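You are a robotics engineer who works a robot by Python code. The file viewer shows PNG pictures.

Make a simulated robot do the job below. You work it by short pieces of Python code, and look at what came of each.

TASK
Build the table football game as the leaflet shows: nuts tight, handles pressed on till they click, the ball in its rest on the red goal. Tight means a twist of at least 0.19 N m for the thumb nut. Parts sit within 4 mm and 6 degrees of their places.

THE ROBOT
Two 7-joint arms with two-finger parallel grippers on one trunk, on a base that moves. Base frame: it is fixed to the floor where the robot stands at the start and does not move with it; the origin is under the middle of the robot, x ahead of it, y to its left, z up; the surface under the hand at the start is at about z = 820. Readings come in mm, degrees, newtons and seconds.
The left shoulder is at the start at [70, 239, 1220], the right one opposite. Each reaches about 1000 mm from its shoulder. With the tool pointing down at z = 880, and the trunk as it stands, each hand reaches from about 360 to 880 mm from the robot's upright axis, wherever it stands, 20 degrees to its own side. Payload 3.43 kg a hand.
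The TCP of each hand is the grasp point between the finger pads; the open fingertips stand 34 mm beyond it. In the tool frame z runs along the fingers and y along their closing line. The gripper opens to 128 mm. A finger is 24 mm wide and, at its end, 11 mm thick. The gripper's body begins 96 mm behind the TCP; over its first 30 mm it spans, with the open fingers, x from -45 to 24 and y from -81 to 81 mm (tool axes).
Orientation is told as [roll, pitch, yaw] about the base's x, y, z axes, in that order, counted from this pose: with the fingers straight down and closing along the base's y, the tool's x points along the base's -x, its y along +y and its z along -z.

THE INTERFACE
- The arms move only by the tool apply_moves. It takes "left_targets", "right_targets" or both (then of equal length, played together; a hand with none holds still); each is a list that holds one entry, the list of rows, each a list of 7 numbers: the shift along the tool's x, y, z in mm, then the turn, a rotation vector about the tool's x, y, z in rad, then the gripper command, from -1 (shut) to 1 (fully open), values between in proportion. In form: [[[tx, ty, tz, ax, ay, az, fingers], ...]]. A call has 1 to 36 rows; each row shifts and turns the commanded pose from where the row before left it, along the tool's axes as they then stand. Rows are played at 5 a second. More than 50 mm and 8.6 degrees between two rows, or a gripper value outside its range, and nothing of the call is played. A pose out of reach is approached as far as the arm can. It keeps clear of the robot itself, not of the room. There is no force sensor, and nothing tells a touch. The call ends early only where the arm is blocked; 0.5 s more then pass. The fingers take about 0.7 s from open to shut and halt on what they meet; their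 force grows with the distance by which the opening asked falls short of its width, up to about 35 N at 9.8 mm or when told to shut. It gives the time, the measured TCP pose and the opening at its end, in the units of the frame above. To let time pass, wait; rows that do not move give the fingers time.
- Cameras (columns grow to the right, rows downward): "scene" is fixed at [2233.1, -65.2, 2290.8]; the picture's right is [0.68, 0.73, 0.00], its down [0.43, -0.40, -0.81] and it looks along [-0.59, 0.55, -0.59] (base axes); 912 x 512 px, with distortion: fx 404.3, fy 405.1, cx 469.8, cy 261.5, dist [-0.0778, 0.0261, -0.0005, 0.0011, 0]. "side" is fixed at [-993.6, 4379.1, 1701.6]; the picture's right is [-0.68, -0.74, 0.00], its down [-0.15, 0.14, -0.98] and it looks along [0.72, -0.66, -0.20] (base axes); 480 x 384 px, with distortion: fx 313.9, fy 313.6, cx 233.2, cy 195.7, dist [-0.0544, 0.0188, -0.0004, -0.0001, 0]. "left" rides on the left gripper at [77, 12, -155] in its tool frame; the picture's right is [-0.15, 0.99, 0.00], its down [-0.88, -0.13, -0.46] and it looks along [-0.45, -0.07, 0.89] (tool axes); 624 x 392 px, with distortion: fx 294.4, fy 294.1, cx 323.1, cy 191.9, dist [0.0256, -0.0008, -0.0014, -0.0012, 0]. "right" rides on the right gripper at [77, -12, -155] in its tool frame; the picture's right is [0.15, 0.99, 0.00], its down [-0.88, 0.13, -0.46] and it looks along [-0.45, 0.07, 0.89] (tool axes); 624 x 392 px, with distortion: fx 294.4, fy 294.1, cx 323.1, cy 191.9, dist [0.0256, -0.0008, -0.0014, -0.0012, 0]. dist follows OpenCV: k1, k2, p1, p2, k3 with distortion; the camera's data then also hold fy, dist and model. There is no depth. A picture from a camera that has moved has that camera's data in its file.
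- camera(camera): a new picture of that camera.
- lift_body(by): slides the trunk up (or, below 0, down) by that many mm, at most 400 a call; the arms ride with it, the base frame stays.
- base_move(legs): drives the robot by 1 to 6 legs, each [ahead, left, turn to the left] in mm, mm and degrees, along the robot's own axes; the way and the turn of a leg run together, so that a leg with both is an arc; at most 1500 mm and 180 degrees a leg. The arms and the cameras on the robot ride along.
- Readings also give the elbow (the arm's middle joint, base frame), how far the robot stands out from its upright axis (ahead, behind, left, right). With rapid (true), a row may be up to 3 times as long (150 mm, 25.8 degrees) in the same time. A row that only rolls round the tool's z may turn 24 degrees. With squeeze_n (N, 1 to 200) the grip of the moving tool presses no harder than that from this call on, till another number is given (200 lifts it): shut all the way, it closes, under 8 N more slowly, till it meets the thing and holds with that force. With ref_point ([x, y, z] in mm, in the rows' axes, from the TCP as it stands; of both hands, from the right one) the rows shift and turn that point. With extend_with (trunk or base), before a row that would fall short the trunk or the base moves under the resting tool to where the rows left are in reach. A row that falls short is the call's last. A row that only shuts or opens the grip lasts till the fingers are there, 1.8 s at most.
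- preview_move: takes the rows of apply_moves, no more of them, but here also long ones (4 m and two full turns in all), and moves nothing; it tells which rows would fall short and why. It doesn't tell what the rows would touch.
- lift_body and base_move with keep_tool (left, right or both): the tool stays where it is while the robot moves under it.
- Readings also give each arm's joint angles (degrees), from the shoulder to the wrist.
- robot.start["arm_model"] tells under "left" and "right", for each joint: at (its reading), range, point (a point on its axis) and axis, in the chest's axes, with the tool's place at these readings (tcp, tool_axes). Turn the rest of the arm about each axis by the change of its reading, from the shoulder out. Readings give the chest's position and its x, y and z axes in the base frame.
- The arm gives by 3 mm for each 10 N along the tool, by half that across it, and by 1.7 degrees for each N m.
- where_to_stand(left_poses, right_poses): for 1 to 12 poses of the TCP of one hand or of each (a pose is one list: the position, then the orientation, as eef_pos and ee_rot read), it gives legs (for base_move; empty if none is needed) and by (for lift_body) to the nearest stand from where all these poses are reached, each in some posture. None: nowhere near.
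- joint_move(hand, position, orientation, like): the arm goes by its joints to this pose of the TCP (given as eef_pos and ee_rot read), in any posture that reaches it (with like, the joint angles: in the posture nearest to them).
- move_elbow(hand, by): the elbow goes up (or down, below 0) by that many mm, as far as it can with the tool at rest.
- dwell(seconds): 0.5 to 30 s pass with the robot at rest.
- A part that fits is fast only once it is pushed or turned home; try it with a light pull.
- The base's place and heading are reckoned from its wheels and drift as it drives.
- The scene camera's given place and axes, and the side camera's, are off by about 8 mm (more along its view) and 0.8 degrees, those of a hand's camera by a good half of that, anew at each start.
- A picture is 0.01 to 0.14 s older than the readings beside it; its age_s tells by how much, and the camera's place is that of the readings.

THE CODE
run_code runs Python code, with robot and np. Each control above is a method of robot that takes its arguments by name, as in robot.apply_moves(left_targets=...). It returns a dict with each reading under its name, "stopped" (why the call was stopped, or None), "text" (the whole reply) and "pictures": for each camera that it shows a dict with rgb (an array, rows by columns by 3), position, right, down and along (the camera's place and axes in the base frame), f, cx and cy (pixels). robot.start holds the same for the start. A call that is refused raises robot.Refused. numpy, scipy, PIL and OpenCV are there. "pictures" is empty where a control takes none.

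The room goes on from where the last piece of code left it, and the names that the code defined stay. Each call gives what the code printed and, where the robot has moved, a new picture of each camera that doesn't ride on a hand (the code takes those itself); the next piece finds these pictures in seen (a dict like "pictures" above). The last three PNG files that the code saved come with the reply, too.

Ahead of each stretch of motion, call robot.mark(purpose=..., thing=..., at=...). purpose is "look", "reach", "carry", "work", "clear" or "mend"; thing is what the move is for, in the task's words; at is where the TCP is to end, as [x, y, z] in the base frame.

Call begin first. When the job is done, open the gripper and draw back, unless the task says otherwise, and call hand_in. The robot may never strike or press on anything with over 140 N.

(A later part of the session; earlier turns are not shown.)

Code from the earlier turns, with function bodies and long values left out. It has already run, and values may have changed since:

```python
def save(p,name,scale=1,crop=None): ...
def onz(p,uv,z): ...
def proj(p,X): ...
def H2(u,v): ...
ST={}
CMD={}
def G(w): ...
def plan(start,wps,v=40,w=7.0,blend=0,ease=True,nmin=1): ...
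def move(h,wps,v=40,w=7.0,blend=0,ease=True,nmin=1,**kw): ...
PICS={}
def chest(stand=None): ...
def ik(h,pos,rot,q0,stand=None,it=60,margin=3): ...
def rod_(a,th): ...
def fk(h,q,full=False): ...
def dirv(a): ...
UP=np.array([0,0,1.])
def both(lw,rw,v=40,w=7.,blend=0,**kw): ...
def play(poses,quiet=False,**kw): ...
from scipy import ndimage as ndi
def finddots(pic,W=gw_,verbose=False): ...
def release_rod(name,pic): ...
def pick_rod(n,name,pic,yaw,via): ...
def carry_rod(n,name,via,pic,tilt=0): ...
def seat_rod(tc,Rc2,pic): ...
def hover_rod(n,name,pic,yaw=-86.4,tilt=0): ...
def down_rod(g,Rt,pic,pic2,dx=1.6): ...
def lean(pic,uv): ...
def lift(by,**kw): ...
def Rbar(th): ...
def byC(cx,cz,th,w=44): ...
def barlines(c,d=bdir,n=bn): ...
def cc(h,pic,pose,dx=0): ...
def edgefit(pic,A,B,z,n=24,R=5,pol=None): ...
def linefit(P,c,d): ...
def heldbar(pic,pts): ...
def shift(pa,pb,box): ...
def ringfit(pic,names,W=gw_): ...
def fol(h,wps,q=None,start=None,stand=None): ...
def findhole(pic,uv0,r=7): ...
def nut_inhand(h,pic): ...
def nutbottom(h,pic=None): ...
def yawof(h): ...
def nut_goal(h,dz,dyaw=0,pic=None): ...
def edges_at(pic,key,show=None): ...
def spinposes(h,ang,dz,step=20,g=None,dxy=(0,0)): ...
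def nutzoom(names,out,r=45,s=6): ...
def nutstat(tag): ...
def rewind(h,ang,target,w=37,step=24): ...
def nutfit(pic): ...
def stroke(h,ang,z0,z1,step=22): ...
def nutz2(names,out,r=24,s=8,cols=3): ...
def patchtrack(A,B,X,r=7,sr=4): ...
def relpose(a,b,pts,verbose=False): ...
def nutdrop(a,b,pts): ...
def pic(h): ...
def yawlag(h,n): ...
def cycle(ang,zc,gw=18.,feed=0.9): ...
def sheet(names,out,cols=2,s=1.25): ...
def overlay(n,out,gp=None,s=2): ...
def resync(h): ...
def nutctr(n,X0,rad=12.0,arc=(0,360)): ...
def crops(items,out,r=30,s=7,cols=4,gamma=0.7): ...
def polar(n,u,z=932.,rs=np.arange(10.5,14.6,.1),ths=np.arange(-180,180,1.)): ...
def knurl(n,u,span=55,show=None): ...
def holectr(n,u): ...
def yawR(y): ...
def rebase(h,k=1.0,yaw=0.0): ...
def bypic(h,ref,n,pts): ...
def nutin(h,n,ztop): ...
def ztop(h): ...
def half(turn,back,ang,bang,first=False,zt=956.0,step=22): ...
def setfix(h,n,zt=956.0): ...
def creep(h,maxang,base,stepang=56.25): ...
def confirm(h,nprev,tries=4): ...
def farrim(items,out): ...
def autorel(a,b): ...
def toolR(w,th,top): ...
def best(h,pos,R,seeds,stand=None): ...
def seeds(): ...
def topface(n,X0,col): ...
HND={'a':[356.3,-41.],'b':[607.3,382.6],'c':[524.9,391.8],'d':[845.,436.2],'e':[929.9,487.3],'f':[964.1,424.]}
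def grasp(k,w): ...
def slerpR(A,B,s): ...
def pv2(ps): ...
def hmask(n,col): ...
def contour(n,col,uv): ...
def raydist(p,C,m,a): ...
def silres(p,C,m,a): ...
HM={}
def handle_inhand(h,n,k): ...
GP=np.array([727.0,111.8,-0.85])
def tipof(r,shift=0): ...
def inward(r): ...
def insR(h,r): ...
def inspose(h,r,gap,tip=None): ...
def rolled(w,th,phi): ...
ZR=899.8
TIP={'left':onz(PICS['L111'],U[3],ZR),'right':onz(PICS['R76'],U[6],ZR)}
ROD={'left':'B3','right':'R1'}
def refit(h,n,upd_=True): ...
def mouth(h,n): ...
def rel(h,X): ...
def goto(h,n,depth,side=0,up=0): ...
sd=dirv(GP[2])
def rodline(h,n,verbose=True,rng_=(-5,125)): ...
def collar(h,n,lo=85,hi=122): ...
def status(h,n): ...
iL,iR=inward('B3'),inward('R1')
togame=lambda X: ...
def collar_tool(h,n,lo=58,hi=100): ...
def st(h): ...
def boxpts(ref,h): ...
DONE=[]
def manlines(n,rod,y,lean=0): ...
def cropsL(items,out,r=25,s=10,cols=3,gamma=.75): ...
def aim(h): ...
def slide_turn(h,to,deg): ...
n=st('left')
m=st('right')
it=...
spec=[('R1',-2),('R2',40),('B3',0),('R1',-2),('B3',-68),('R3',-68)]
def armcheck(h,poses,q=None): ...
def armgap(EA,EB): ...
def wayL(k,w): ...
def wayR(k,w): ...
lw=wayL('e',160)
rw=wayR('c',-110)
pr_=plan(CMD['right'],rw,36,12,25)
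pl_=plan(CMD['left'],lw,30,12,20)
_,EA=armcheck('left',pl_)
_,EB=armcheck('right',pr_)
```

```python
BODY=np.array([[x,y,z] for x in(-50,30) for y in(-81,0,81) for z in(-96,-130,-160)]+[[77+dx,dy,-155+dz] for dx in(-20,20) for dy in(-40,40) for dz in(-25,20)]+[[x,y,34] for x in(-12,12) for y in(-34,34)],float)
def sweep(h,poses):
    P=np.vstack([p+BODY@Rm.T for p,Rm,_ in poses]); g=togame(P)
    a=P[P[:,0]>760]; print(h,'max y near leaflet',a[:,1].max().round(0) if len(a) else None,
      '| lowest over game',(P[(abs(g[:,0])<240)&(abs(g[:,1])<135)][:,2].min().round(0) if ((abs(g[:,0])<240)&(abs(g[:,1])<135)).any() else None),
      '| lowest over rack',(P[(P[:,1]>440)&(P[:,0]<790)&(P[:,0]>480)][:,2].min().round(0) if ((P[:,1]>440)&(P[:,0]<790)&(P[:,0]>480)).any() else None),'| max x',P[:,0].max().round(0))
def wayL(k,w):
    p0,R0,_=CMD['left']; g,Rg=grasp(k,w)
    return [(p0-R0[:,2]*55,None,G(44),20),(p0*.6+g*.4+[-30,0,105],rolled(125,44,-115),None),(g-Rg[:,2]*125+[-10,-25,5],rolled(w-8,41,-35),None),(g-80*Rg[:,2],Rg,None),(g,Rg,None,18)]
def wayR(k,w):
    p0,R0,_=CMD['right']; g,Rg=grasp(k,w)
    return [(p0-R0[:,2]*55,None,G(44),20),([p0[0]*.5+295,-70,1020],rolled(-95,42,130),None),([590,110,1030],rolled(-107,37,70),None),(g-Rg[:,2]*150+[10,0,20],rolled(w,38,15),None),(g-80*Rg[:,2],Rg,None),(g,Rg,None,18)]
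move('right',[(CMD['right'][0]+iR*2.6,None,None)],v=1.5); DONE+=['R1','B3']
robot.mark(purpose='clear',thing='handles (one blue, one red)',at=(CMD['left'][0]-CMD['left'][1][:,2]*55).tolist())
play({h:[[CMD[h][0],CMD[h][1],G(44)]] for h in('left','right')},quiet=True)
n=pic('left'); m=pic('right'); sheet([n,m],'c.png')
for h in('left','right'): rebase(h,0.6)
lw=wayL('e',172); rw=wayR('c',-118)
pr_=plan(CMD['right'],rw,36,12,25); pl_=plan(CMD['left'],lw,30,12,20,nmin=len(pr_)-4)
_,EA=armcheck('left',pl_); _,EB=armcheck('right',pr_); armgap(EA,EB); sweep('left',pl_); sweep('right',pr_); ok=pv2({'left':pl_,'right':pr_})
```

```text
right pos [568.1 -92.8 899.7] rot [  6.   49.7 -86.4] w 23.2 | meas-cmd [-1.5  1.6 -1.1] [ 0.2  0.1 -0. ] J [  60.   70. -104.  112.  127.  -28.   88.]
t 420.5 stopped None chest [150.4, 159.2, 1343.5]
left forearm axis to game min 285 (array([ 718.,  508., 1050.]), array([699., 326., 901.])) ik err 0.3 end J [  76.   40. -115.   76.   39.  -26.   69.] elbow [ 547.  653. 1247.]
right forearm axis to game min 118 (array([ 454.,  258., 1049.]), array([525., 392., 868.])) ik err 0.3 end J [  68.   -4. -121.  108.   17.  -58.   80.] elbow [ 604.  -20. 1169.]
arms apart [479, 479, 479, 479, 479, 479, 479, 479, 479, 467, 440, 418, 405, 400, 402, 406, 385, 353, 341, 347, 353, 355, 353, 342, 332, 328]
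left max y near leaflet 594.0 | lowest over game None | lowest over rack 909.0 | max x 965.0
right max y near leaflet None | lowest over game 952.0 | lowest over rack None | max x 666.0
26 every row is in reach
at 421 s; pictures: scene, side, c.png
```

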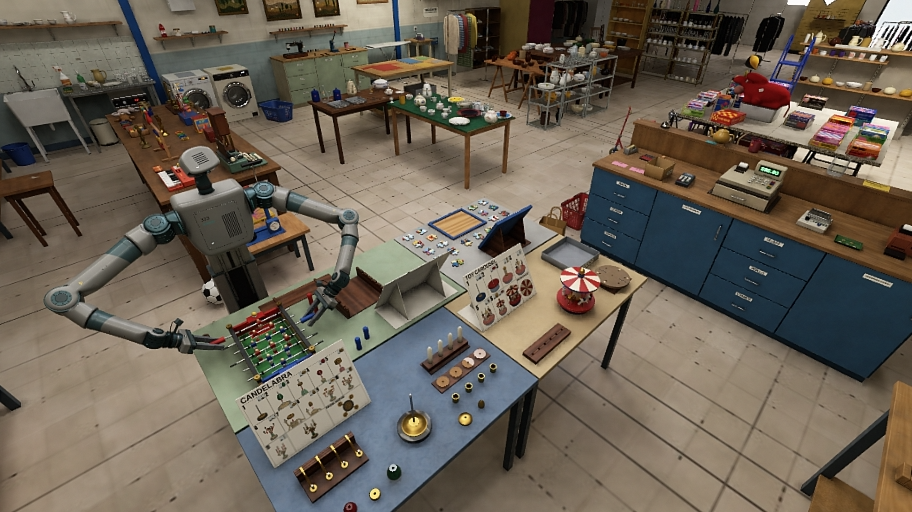

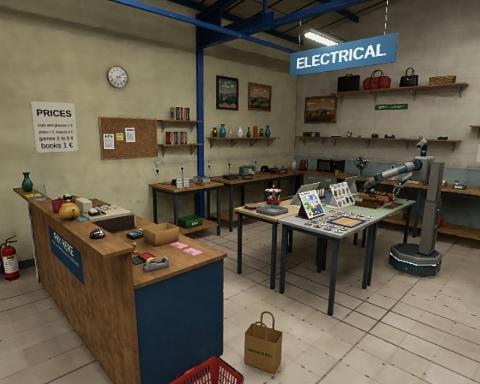

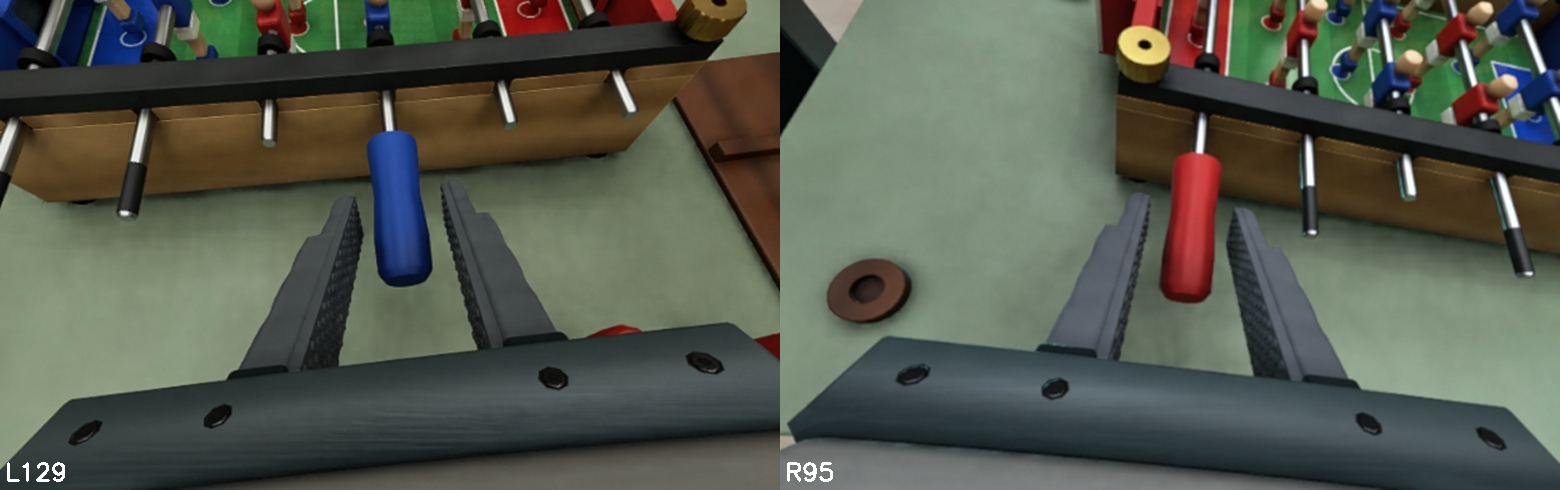

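```python
robot.mark(purpose='reach',thing='handles (one blue, one red)',at=[*HND['c'],868.])
play({'left':pl_,'right':pr_},rapid=True)
n=pic('left'); m=pic('right'); sheet([n,m],'a.png')
handle_inhand('left',n,'e'); handle_inhand('right',m,'c')
```

```text
left pos [929.6 486.8 870.4] rot [  0.1 -39.9  -7.8] w 44.0 | meas-cmd [-0.3 -0.5  2.4] [0.1 0.1 0.3] J [  76.   41. -115.   78.   37.  -28.   71.]
right pos [524.9 391.8 869. ] rot [  0.3 -40.   61.8] w 43.9 | meas-cmd [0. 0. 1.] [ 0.1  0.2 -0. ] J [  67.   -3. -120.  109.   16.  -59.   79.]
t 427.5 stopped None chest [150.9, 163.6, 1347.3]
L130 mouth [931.39, 488.09, 819.7] shift [1.49, 0.79, 0.03] rms 0.13 top None
  in tool [31.66, 1.4, 39.5] [0.641, -0.0, 0.767]
R96 mouth [524.39, 393.81, 819.7] shift [-0.51, 2.01, 0.34] rms 0.34 top [525.5 394.4 889.7]
  in tool [31.17, 1.18, 38.02] [0.643, -0.004, 0.766]
at 427 s; pictures: scene, side, a.png
```

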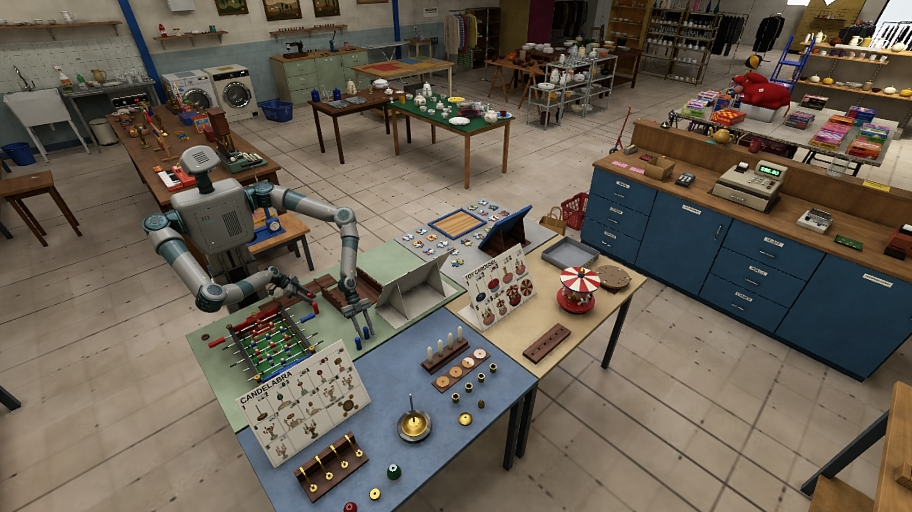

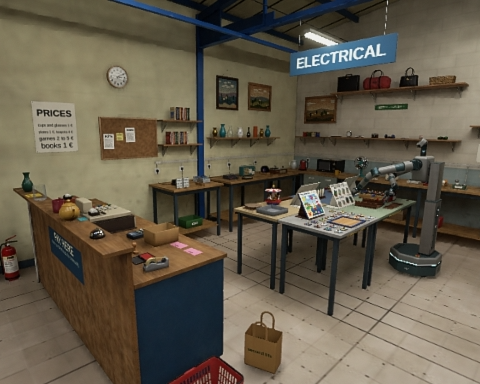

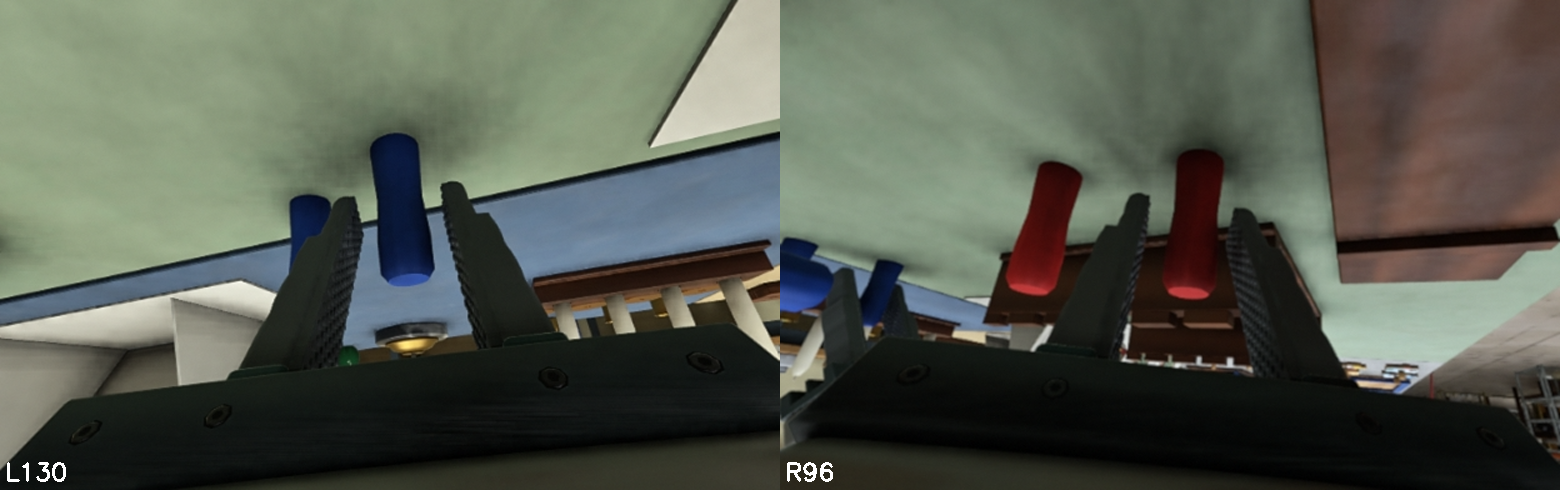

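```python
def closeon(hands):
    ps={}
    for h in hands:
        p=CMD[h][0]+CMD[h][1][:,1]*HM[h][0][1]; ps[h]=[[p,CMD[h][1],G(32)],[p,CMD[h][1],-1.0]]
    play(ps)
closeon(('left','right'))
n=pic('left'); m=pic('right'); handle_inhand('left',n,'e'); handle_inhand('right',m,'c')
crops([('L110',(320,170)),(n,(320,170)),('R75',(330,180)),(m,(330,180))],'a.png',r=75,s=3,cols=4,gamma=0.6)
def carryL(rod,w):
    t,R=inspose('left',rod,22); p=CMD['left'][0]
    return [(p+[-3,0,40],None,None,20),(p*.55+t*.45+[-10,0,75],rolled(w-25,43,-60),None),(p*.15+t*.85+[0,15,58],rolled(w*.3+62,47,-125),None),(t+[0,12,16],R,None),(t,R,None,12)]
def carryR(rod,w):
    t,R=inspose('right',rod,22); p=CMD['right'][0]
    return [(p+[0,-4,45],None,None,20),([p[0]*.7+180,290,1015],rolled(w+3,38,15),None),([600+(t[0]-630)*.3,110,1035],rolled(w*.5-47,37,70),None),([t[0]-10,-75,1010],rolled(-95,43,135),None),(t+[0,-14,24],R,None),(t,R,None,12)]
lw=carryL('B2',172); rw=carryR('R2',-118)
pr_=plan(CMD['right'],rw,36,12,25); pl_=plan(CMD['left'],lw,30,12,15,nmin=len(pr_)-4)
_,EA=armcheck('left',pl_); _,EB=armcheck('right',pr_); armgap(EA,EB); sweep('left',pl_); sweep('right',pr_); ok=pv2({'left':pl_,'right':pr_})
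for h,ps in(('left',pl_),('right',pr_)): print(h,[ (p+R@HM[h][0]).round(0).astype(int).tolist() for p,R,_ in ps[::2]])
```

```text
left pos [929.8 490.  870.6] rot [ -0.2 -39.9  -7.6] w 23.0 | meas-cmd [-0.3  1.3  2.6] [-0.1  0.1  0.3] J [  76.   41. -115.   77.   38.  -28.   71.]
right pos [524.1 392.4 869.5] rot [  0.4 -39.8  61.6] w 23.1 | meas-cmd [0.2 0.  1.5] [-0.   0.4 -0.1] J [  67.   -3. -120.  109.   16.  -59.   79.]
t 428.8 stopped None chest [150.8, 163.6, 1347.3]
L131 mouth [931.71, 489.19, 819.7] shift [1.81, 1.89, 0.18] rms 0.19 top [936.6 487.7 889.7]
  in tool [31.74, 0.31, 39.65] [0.641, 0.002, 0.767]
R97 mouth [525.0, 394.63, 819.7] shift [0.1, 2.83, 0.55] rms 0.31 top [526.4 395.6 889.7]
  in tool [30.66, -0.06, 38.5] [0.641, -0.005, 0.768]
left forearm axis to game min 288 (array([ 779.,  510., 1053.]), array([930., 489., 872.])) ik err 0.2 end J [ 68.  39. -98.  61. 144. -55.  81.] elbow [ 542.  646. 1211.]
right forearm axis to game min 125 (array([ 453.,  258., 1055.]), array([524., 392., 874.])) ik err 0.2 end J [  64.   67. -104.   96.  141.  -42.   79.] elbow [ 390. -460. 1255.]
arms apart [330, 330, 331, 330, 324, 321, 320, 321, 334, 356, 382, 411, 445, 479, 479, 479, 479, 479, 479, 479, 479, 479, 479, 479, 479]
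left max y near leaflet 588.0 | lowest over game None | lowest over rack 913.0 | max x 965.0
right max y near leaflet None | lowest over game 971.0 | lowest over rack None | max x 716.0
25 every row is in reach
left [[931, 489, 821], [929, 489, 849], [909, 462, 874], [885, 427, 899], [864, 397, 920], [848, 377, 928], [835, 359, 937], [828, 347, 932], [824, 338, 921], [823, 327, 908], [823, 321, 900]]
right [[525, 393, 825], [525, 387, 862], [531, 346, 910], [539, 299, 958], [550, 241, 975], [563, 182, 987], [577, 123, 997], [583, 64, 997], [594, 3, 997], [608, -50, 980], [624, -93, 941], [631, -105, 912], [631, -98, 900]]
at 429 s; pictures: scene, side, a.png
```

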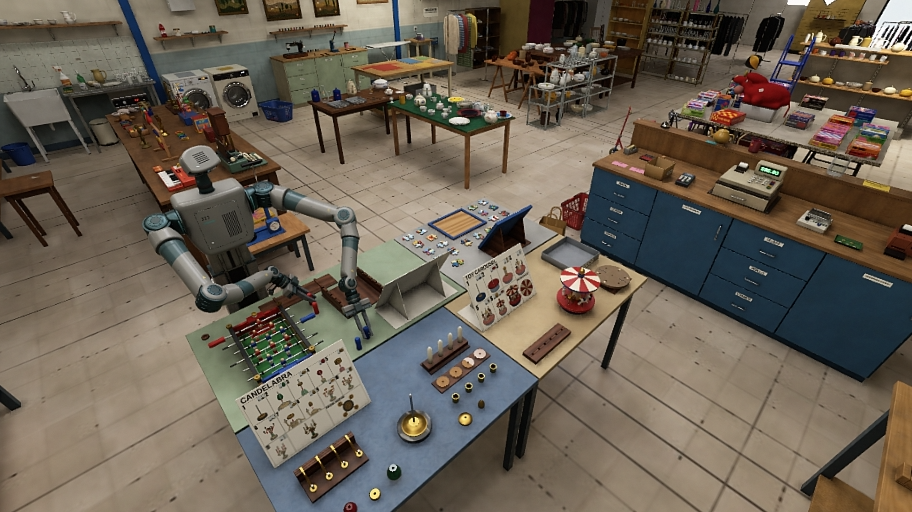

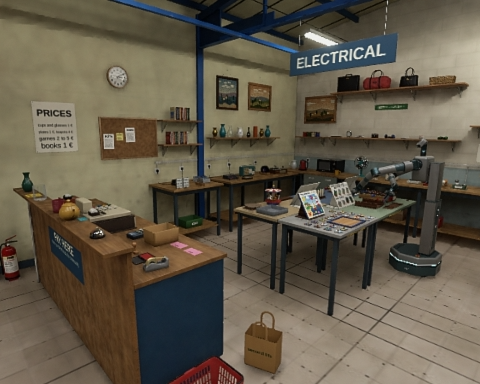

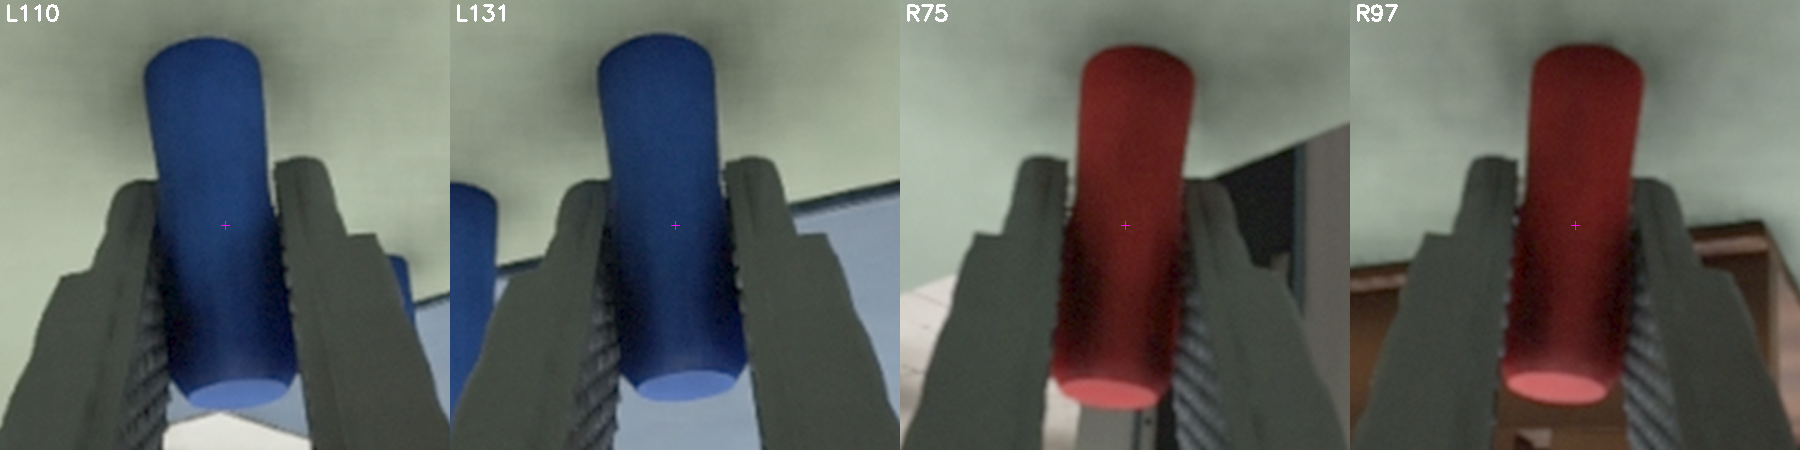

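```python
ROD={'left':'B2','right':'R2'}
robot.mark(purpose='carry',thing='handles (one blue, one red)',at=pr_[-1][0].tolist())
play({'left':pl_,'right':pr_},rapid=True)
n=pic('left'); m=pic('right'); save(PICS[n],'a.png',2); save(PICS[m],'b.png',2)
def findtip(h,n):
    """the rod's tip from the dark band: its sideways middle and its far edge"""
    p=PICS[n]; T0=tipof(ROD[h]); iw=inward(ROD[h]); g=ndi.gaussian_filter(p['rgb'].astype(float),(0.4,0.4,0))
    S=np.arange(8,22,.5); O=np.arange(-9,9.01,.1); P=T0+S[:,None,None]*iw+O[None,:,None]*sd; u=proj(p,P.reshape(-1,3))
    im=np.stack([ndi.map_coordinates(g[...,k],[u[:,1],u[:,0]],order=1) for k in range(3)],1).reshape(len(S),len(O),3).mean(0)
    warm=im[:,0]-im[:,2] if (im[:10,0]-im[:10,2]).mean()>15 else im[:,1]-im[:,2]*.6
    bg=np.interp(O,[-8.5,8.5],[warm[:10].mean(),warm[-10:].mean()]); lo=warm.min(); w=np.clip(((bg-warm)/(bg-lo)-0.3)/0.4,0,1); side=(w*O).sum()/w.sum()
    TIP[h]=T0+sd*side; e=[x for x,s_ in rodline(h,n,False,(12,45)) if s_=='+']; TIP[h]=TIP[h]+iw*(e[0]-28.2)
    print(n,'tip',TIP[h].round(1),'game',togame(TIP[h]).round(1),'width',(w.sum()*.1).round(1))
for h,nn in(('left',n),('right',m)):
    findtip(h,nn); print('  slip',refit(h,nn).round(2),'mouth',rel(h,mouth(h,nn)).round(1))
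crops([(n,proj(PICS[n],TIP['left'])),(m,proj(PICS[m],TIP['right']))],'c.png',r=40,s=7,gamma=.8)
```

```text
left pos [824.9 371.6 902.6] rot [-0.4 50.1 89. ] w 23.0 | meas-cmd [ 0.8 -0.6  1.7] [ 0.  -0.3  0. ] J [ 67.  40. -95.  62. 141. -56.  82.]
right pos [ 631.  -147.4  902.5] rot [  0.3  50.1 -90.9] w 23.0 | meas-cmd [ 1.  -0.4  1.6] [-0.1 -0.2  0. ] J [  63.   68. -102.   97.  140.  -41.   79.]
t 434.9 stopped None chest [149.5, 158.8, 1347.7]
L132 tip [821.2 298.1 899.8] game [ 91.4 187.7 899.8] width 7.7
  slip [-0.1  0.1  0.4] mouth [  1.6 -21.8   1.8]
R98 tip [631.1 -77.4 899.8] game [ -93.1 -190.6  899.8] width 7.4
  slip [-0.1  0.6  0.6] mouth [  0.1 -20.6   0.7]
at 435 s; pictures: scene, side, a.png, b.png, c.png
```

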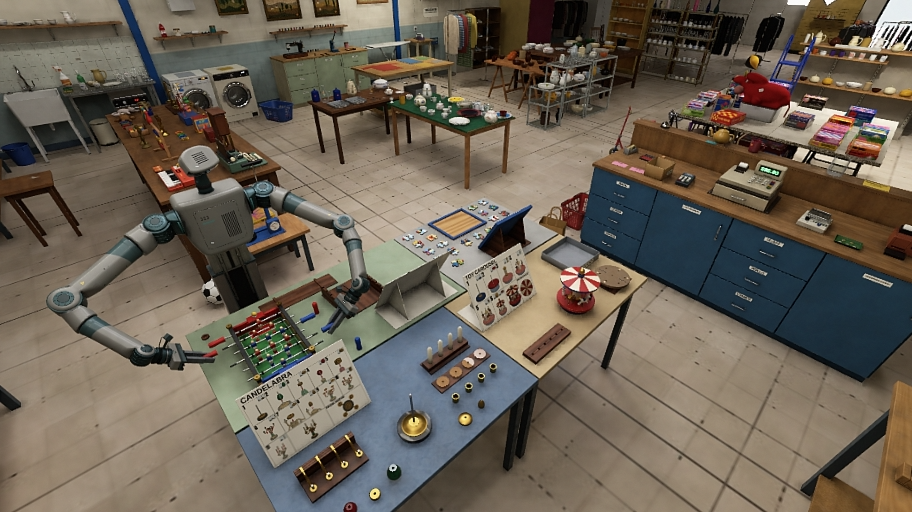

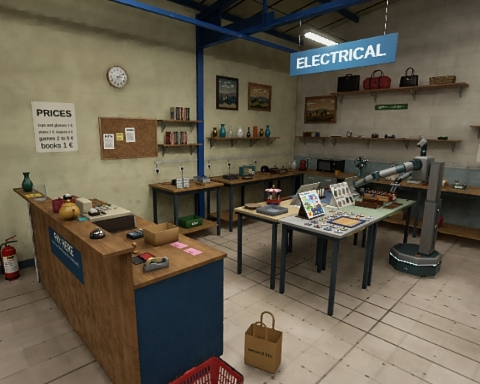

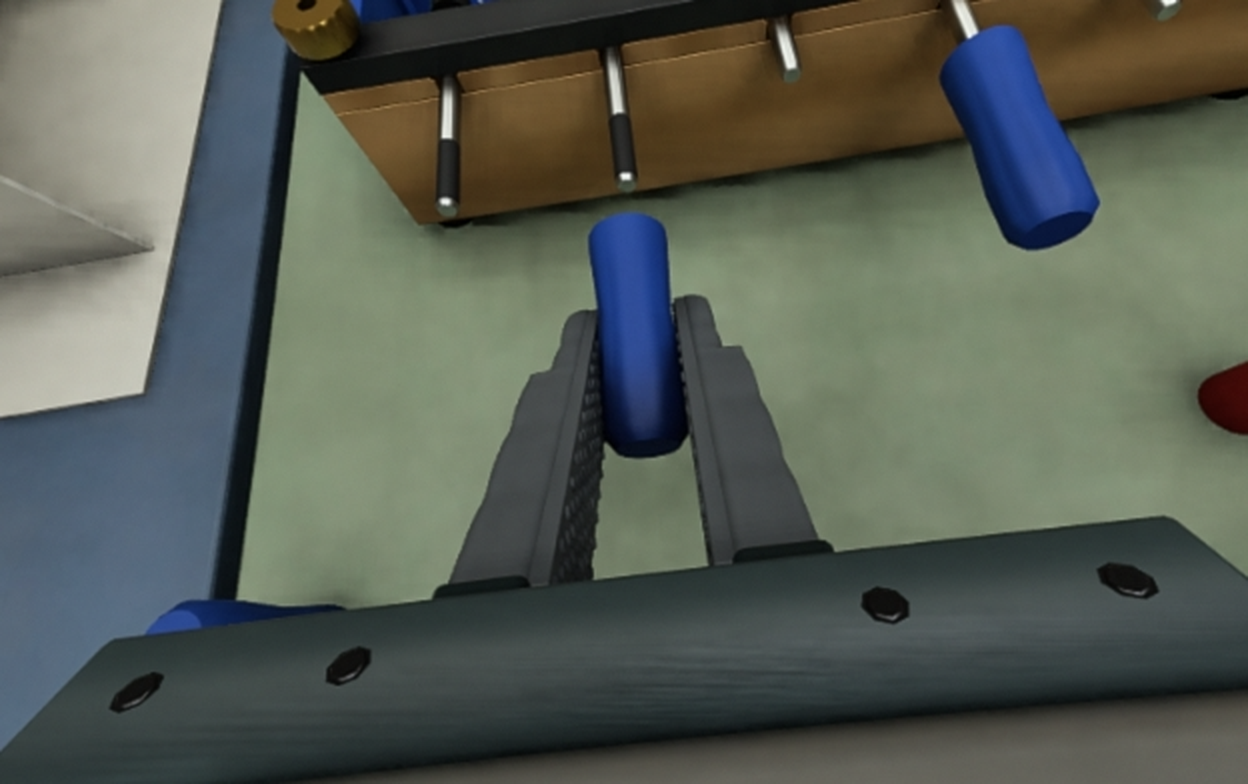

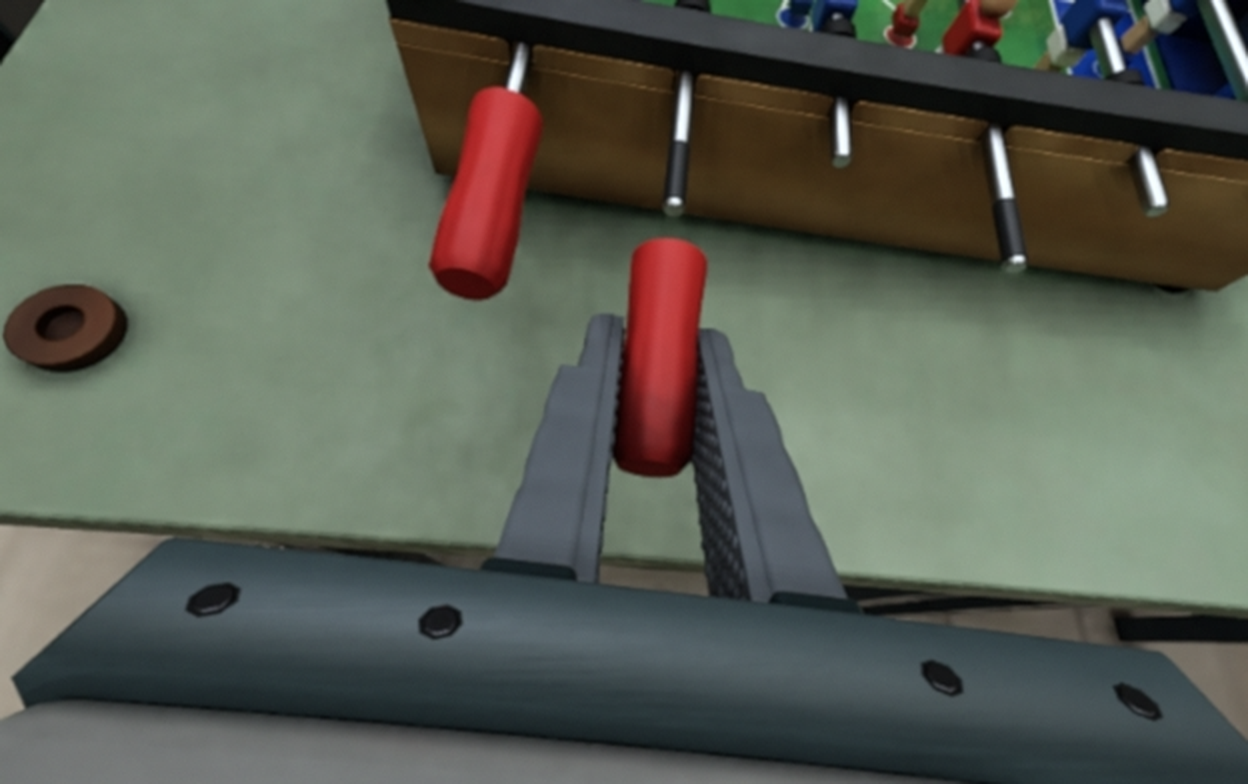

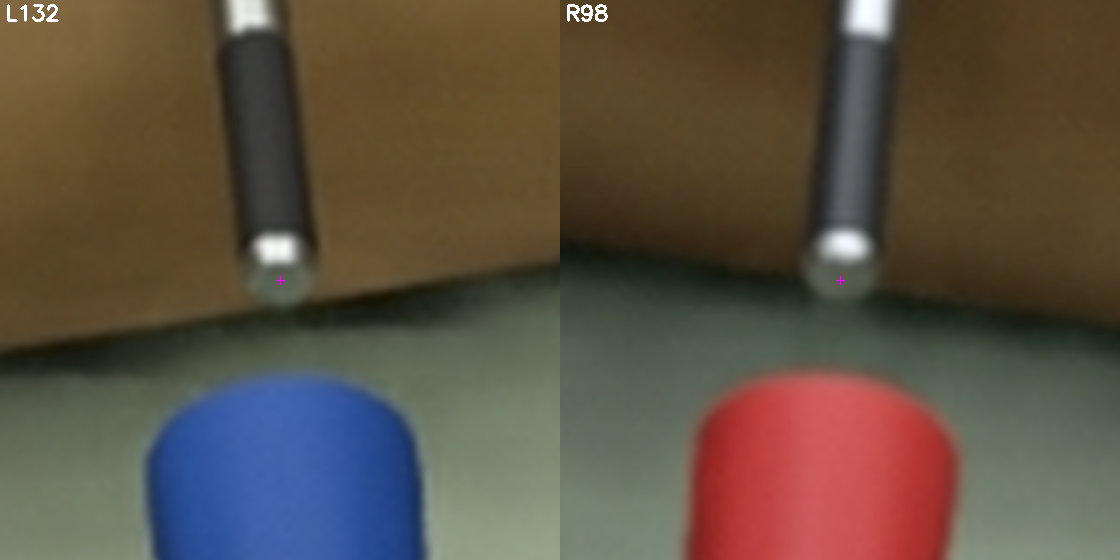

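```python
REF={'left':n,'right':m}; iL,iR=inward('B2'),inward('R2')
both([(goto('left',n,-3,0,0.2),None,None)],[(goto('right',m,-3,0,0.7),None,None)],v=8)
n=pic('left'); m=pic('right'); ERR={}
for h,nn in(('left',n),('right',m)):
    t,Rt=bypic(h,REF[h],nn,boxpts(REF[h],h)); a_,b_=rel(h,mouth(h,nn)),rel(h,t+Rt@HM[h][0]); ERR[h]=(a_+2*b_)/3; print(nn,a_.round(1),'vs box',b_.round(1))
crops([(n,proj(PICS[n],TIP['left'])),(m,proj(PICS[m],TIP['right']))],'a.png',r=50,s=6,gamma=.8)
```

```text
left pos [822.6 353.5 900.4] rot [-0.4 50.1 89. ] w 23.0 | meas-cmd [0.4 0.2 1.2] [ 0.  -0.3  0. ] J [ 68.  39. -98.  64. 142. -53.  84.]
right pos [ 630.2 -131.3  901.8] rot [  0.3  50.1 -90.9] w 23.0 | meas-cmd [ 0.1 -1.9  0.8] [-0.1 -0.2  0. ] J [  64.   67. -103.   99.  138.  -40.   82.]
t 436.2 stopped None chest [150.5, 160.6, 1348.2]
L133 [-0.  -3.6 -0.2] vs box [ 0.1 -2.8  0.4]
R99 [-0.4 -3.6  1.1] vs box [ 0.4 -4.   1.4]
at 436 s; pictures: scene, side, a.png
```

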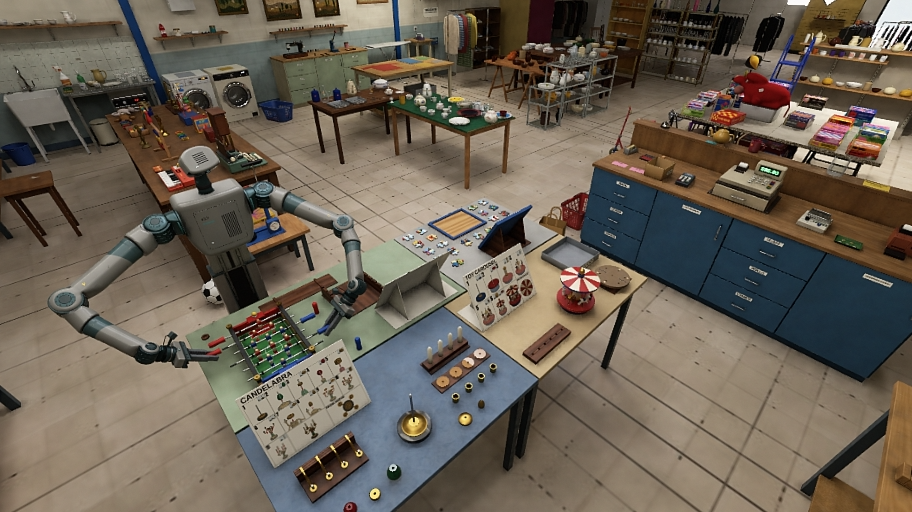

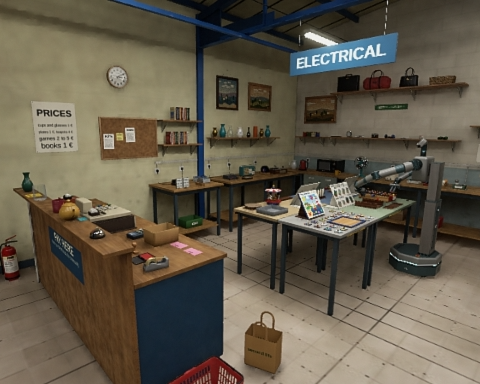

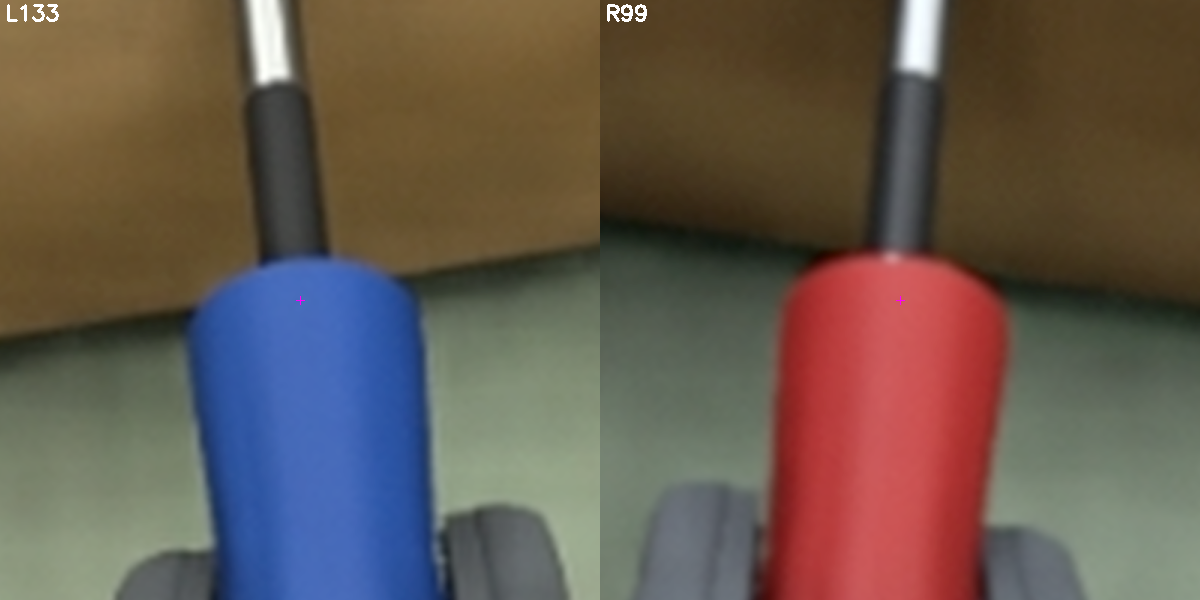

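```python
robot.mark(purpose='work',thing='handles (one blue, one red)',at=(CMD['left'][0]+iL*47).tolist())
def seat(h): return abs(togame(TIP[h])[1])-(143.7 if h=='left' else 144.5)
def slideon():
    w={}
    for h in('left','right'):
        c=CMD[h][0]-sd*ERR[h][0]*.7-UP*(ERR[h][2]-(0.2 if h=='left' else 0.8))*.7; i=inward(ROD[h]); d=seat(h)-2.8-ERR[h][1]
        w[h]=[(c+i*9,None,None,3),(c+i*(d-6),None,None),(c+i*d,None,None,3)]
    both(w['left'],w['right'],v=7,quiet=True); return st('left'),st('right')
def press(d): both([(CMD['left'][0]+inward(ROD['left'])*d,None,None)],[(CMD['right'][0]+inward(ROD['right'])*d,None,None)],v=2,quiet=True); return st('left'),st('right')
print(seat('left'),seat('right'))
n,m=slideon()
n,m=press(8); save(PICS[m],'a.png',2); save(PICS[n],'b.png',2)
```

```text
44.0 46.10000000000002
L134 mouth [-1.2 40.7 -0.5] slip -0.1 on by 26.68 behind aim -0.8 up 1.2
R100 mouth [-1.4 43.7  0.1] slip 0.1 on by 27.19 behind aim 1.2 up 0.5
L135 mouth [ 0.8 44.  -0.1] slip 0.1 on by 28.09 behind aim 3.9 up 1.7
R101 mouth [-0.6 46.5 -1.1] slip 0.0 on by 27.84 behind aim 6.4 up -0.7
at 441 s; pictures: scene, side, a.png, b.png
```

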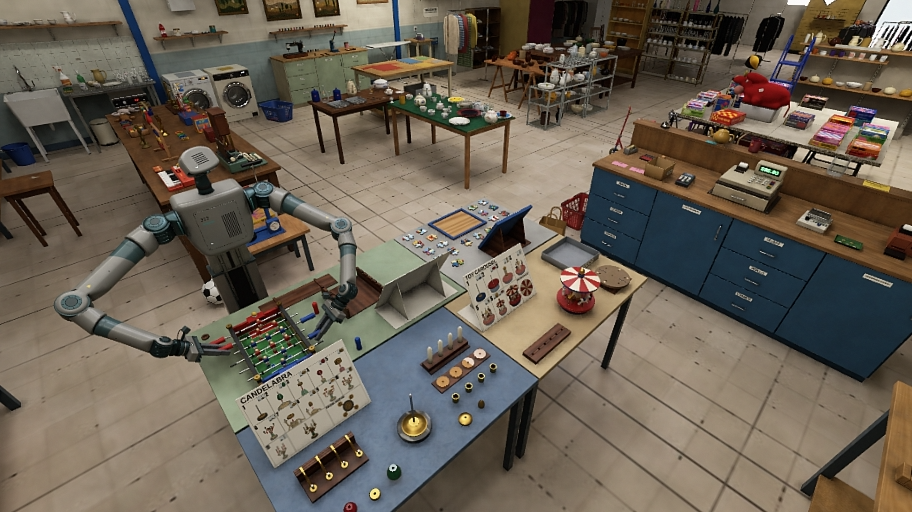

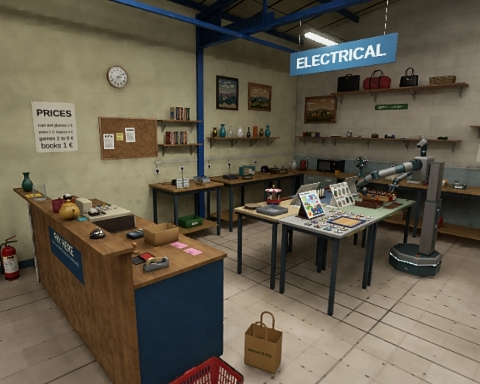

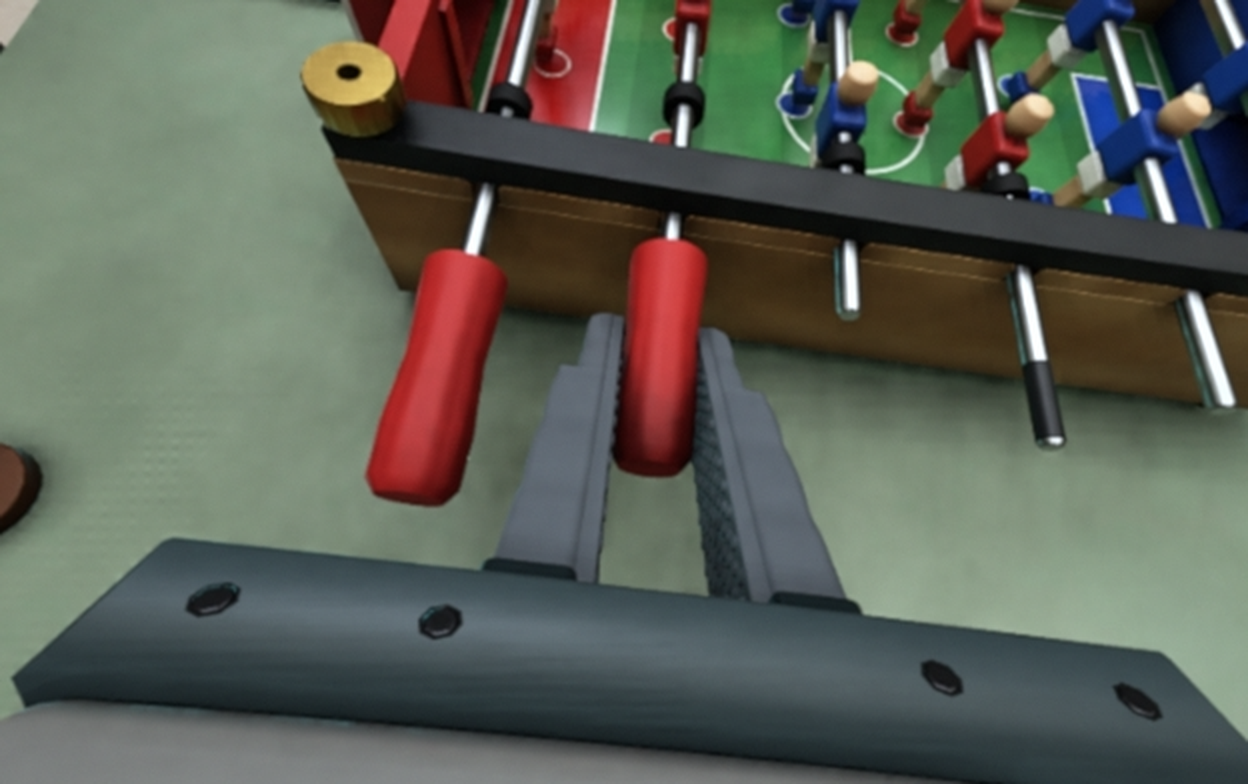

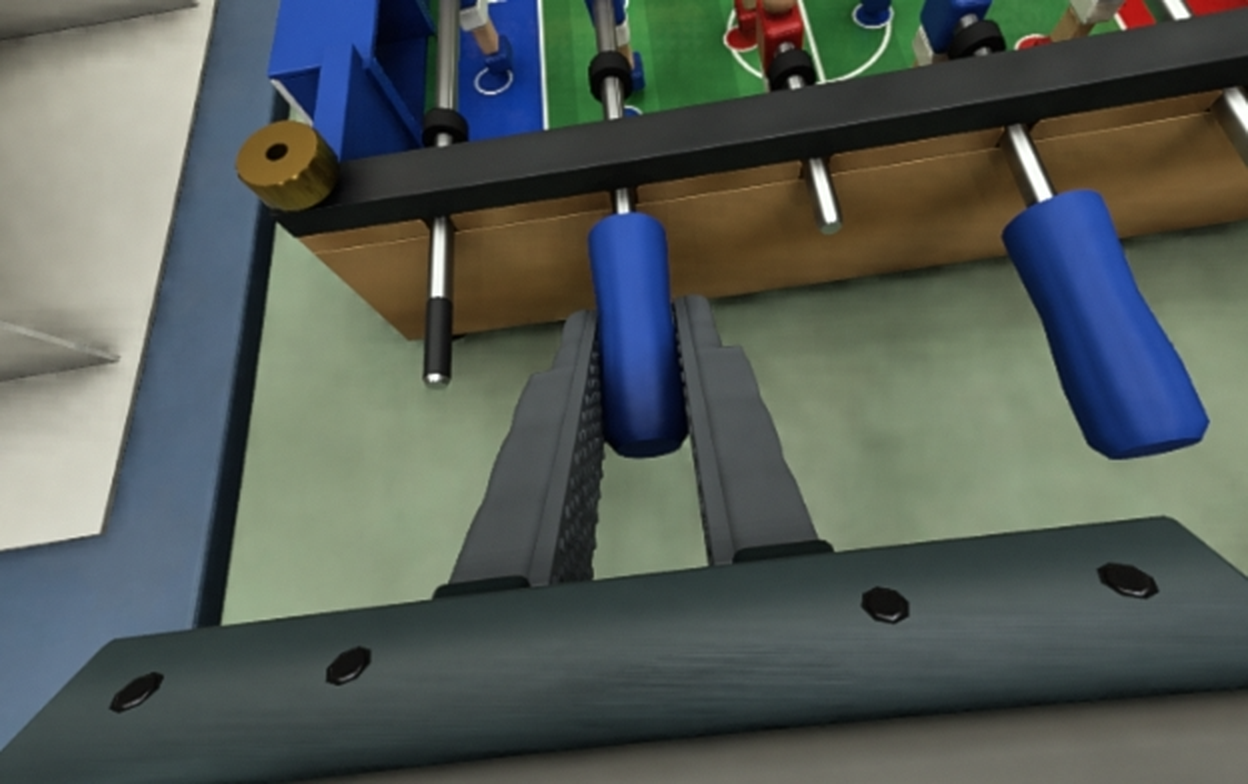

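```python
def gappx(h,n):
    """pixels from the handle's rim to the strip's lower edge, along the rod"""
    p=PICS[n]; im=ndi.gaussian_filter(p['rgb'].astype(float),(0.3,0.3,0)); u0=np.array([312.,107.]) if h=='left' else np.array([333.5,119.]); d=np.array([-0.11,-1.]) if h=='left' else np.array([0.11,-1.]); d/=np.linalg.norm(d); e=np.array([-d[1],d[0]])
    k=np.arange(-8,25,.05); col=(im[...,2]-im[...,0]) if h=='left' else (im[...,0]-im[...,2]); f=lambda a,o:np.mean([ndi.map_coordinates(a,(u0+np.outer(k,d)+e*x)[:,::-1].T,order=3) for x in o],0)
    c=ndi.gaussian_filter1d(f(col,(-2,-1,0,1,2)),6,order=1); rim=k[c[:280].argmin()]
    w=[ndi.gaussian_filter1d(f(im[...,0]-im[...,2]*.7,o),6,order=1) for o in((-16,-14,-12),(12,14,16))]; ed=[k[280+x[280:].argmin()] for x in w]
    return round(np.mean(ed)-rim,2)
for n_ in('R80','R81','R86','R87','R88','R92','R93','R100','R101'): print(n_,gappx('right',n_))
for n_ in('L115','L116','L121','L122','L123','L127','L134','L135'): print(n_,gappx('left',n_))
it=[('R101',np.array(H2(692,20),float)),('R101',np.array(H2(800,98),float)),('R101',np.array(H2(912,115),float)),('L135',np.array(H2(625,50),float)),('L135',np.array(H2(490,55),float)),('R101',np.array(H2(1040,195),float))]
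spec=[('R2',-24),('B3',0),('R3',0),('B2',24),('B1',0),('B2',-56)]
cropsL([(n_,u,[(manlines(n_,r_,y,0),(255,255,0)),(manlines(n_,r_,y,10),(0,255,255)),(manlines(n_,r_,y,-10),(255,0,255))]) for (n_,u),(r_,y) in zip(it,spec)],'a.png')
```

```text
R80 13.07
R81 12.82
R86 15.32
R87 12.72
R88 12.72
R92 15.2
R93 12.9
R100 16.72
R101 13.47
L115 13.5
L116 13.32
L121 14.92
L122 13.35
L123 13.35
L127 13.4
L134 17.02
L135 12.72
at 441 s; pictures: a.png
```

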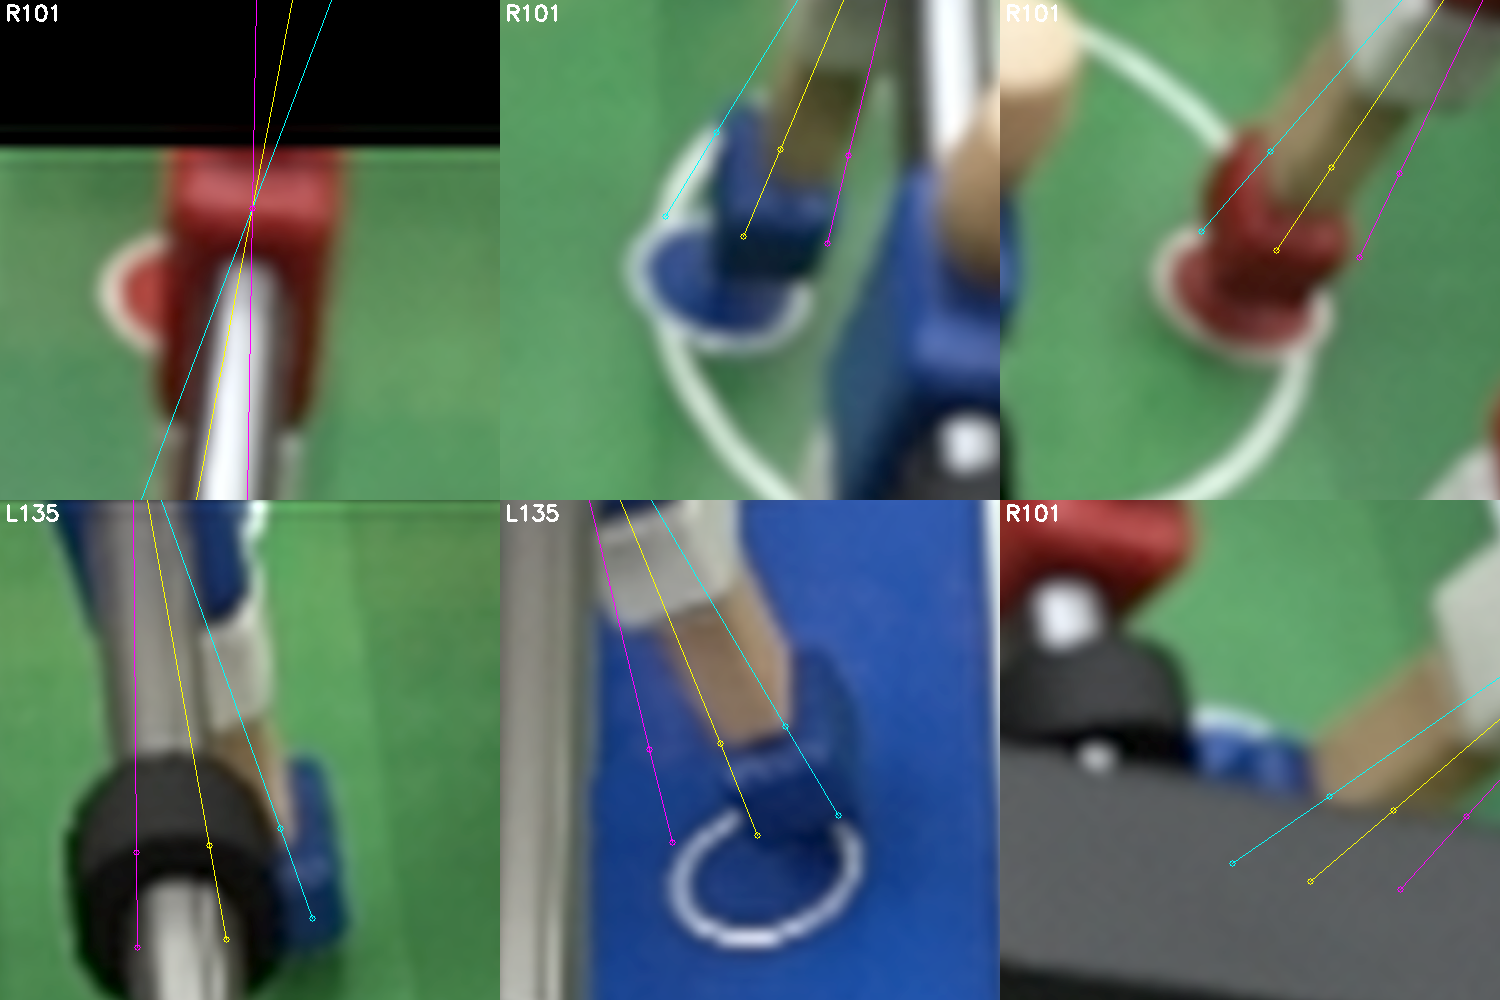

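```python
n,m=press(2.8); print(gappx('left',n),gappx('right',m))
```

```text
L136 mouth [ 0.5 44.  -0.3] slip 0.1 on by 27.99 behind aim 6.7 up 1.5
R102 mouth [-0.6 46.5 -1.2] slip 0.1 on by 27.86 behind aim 9.2 up -0.7
12.75 13.62
at 441 s; pictures: scene, side
```

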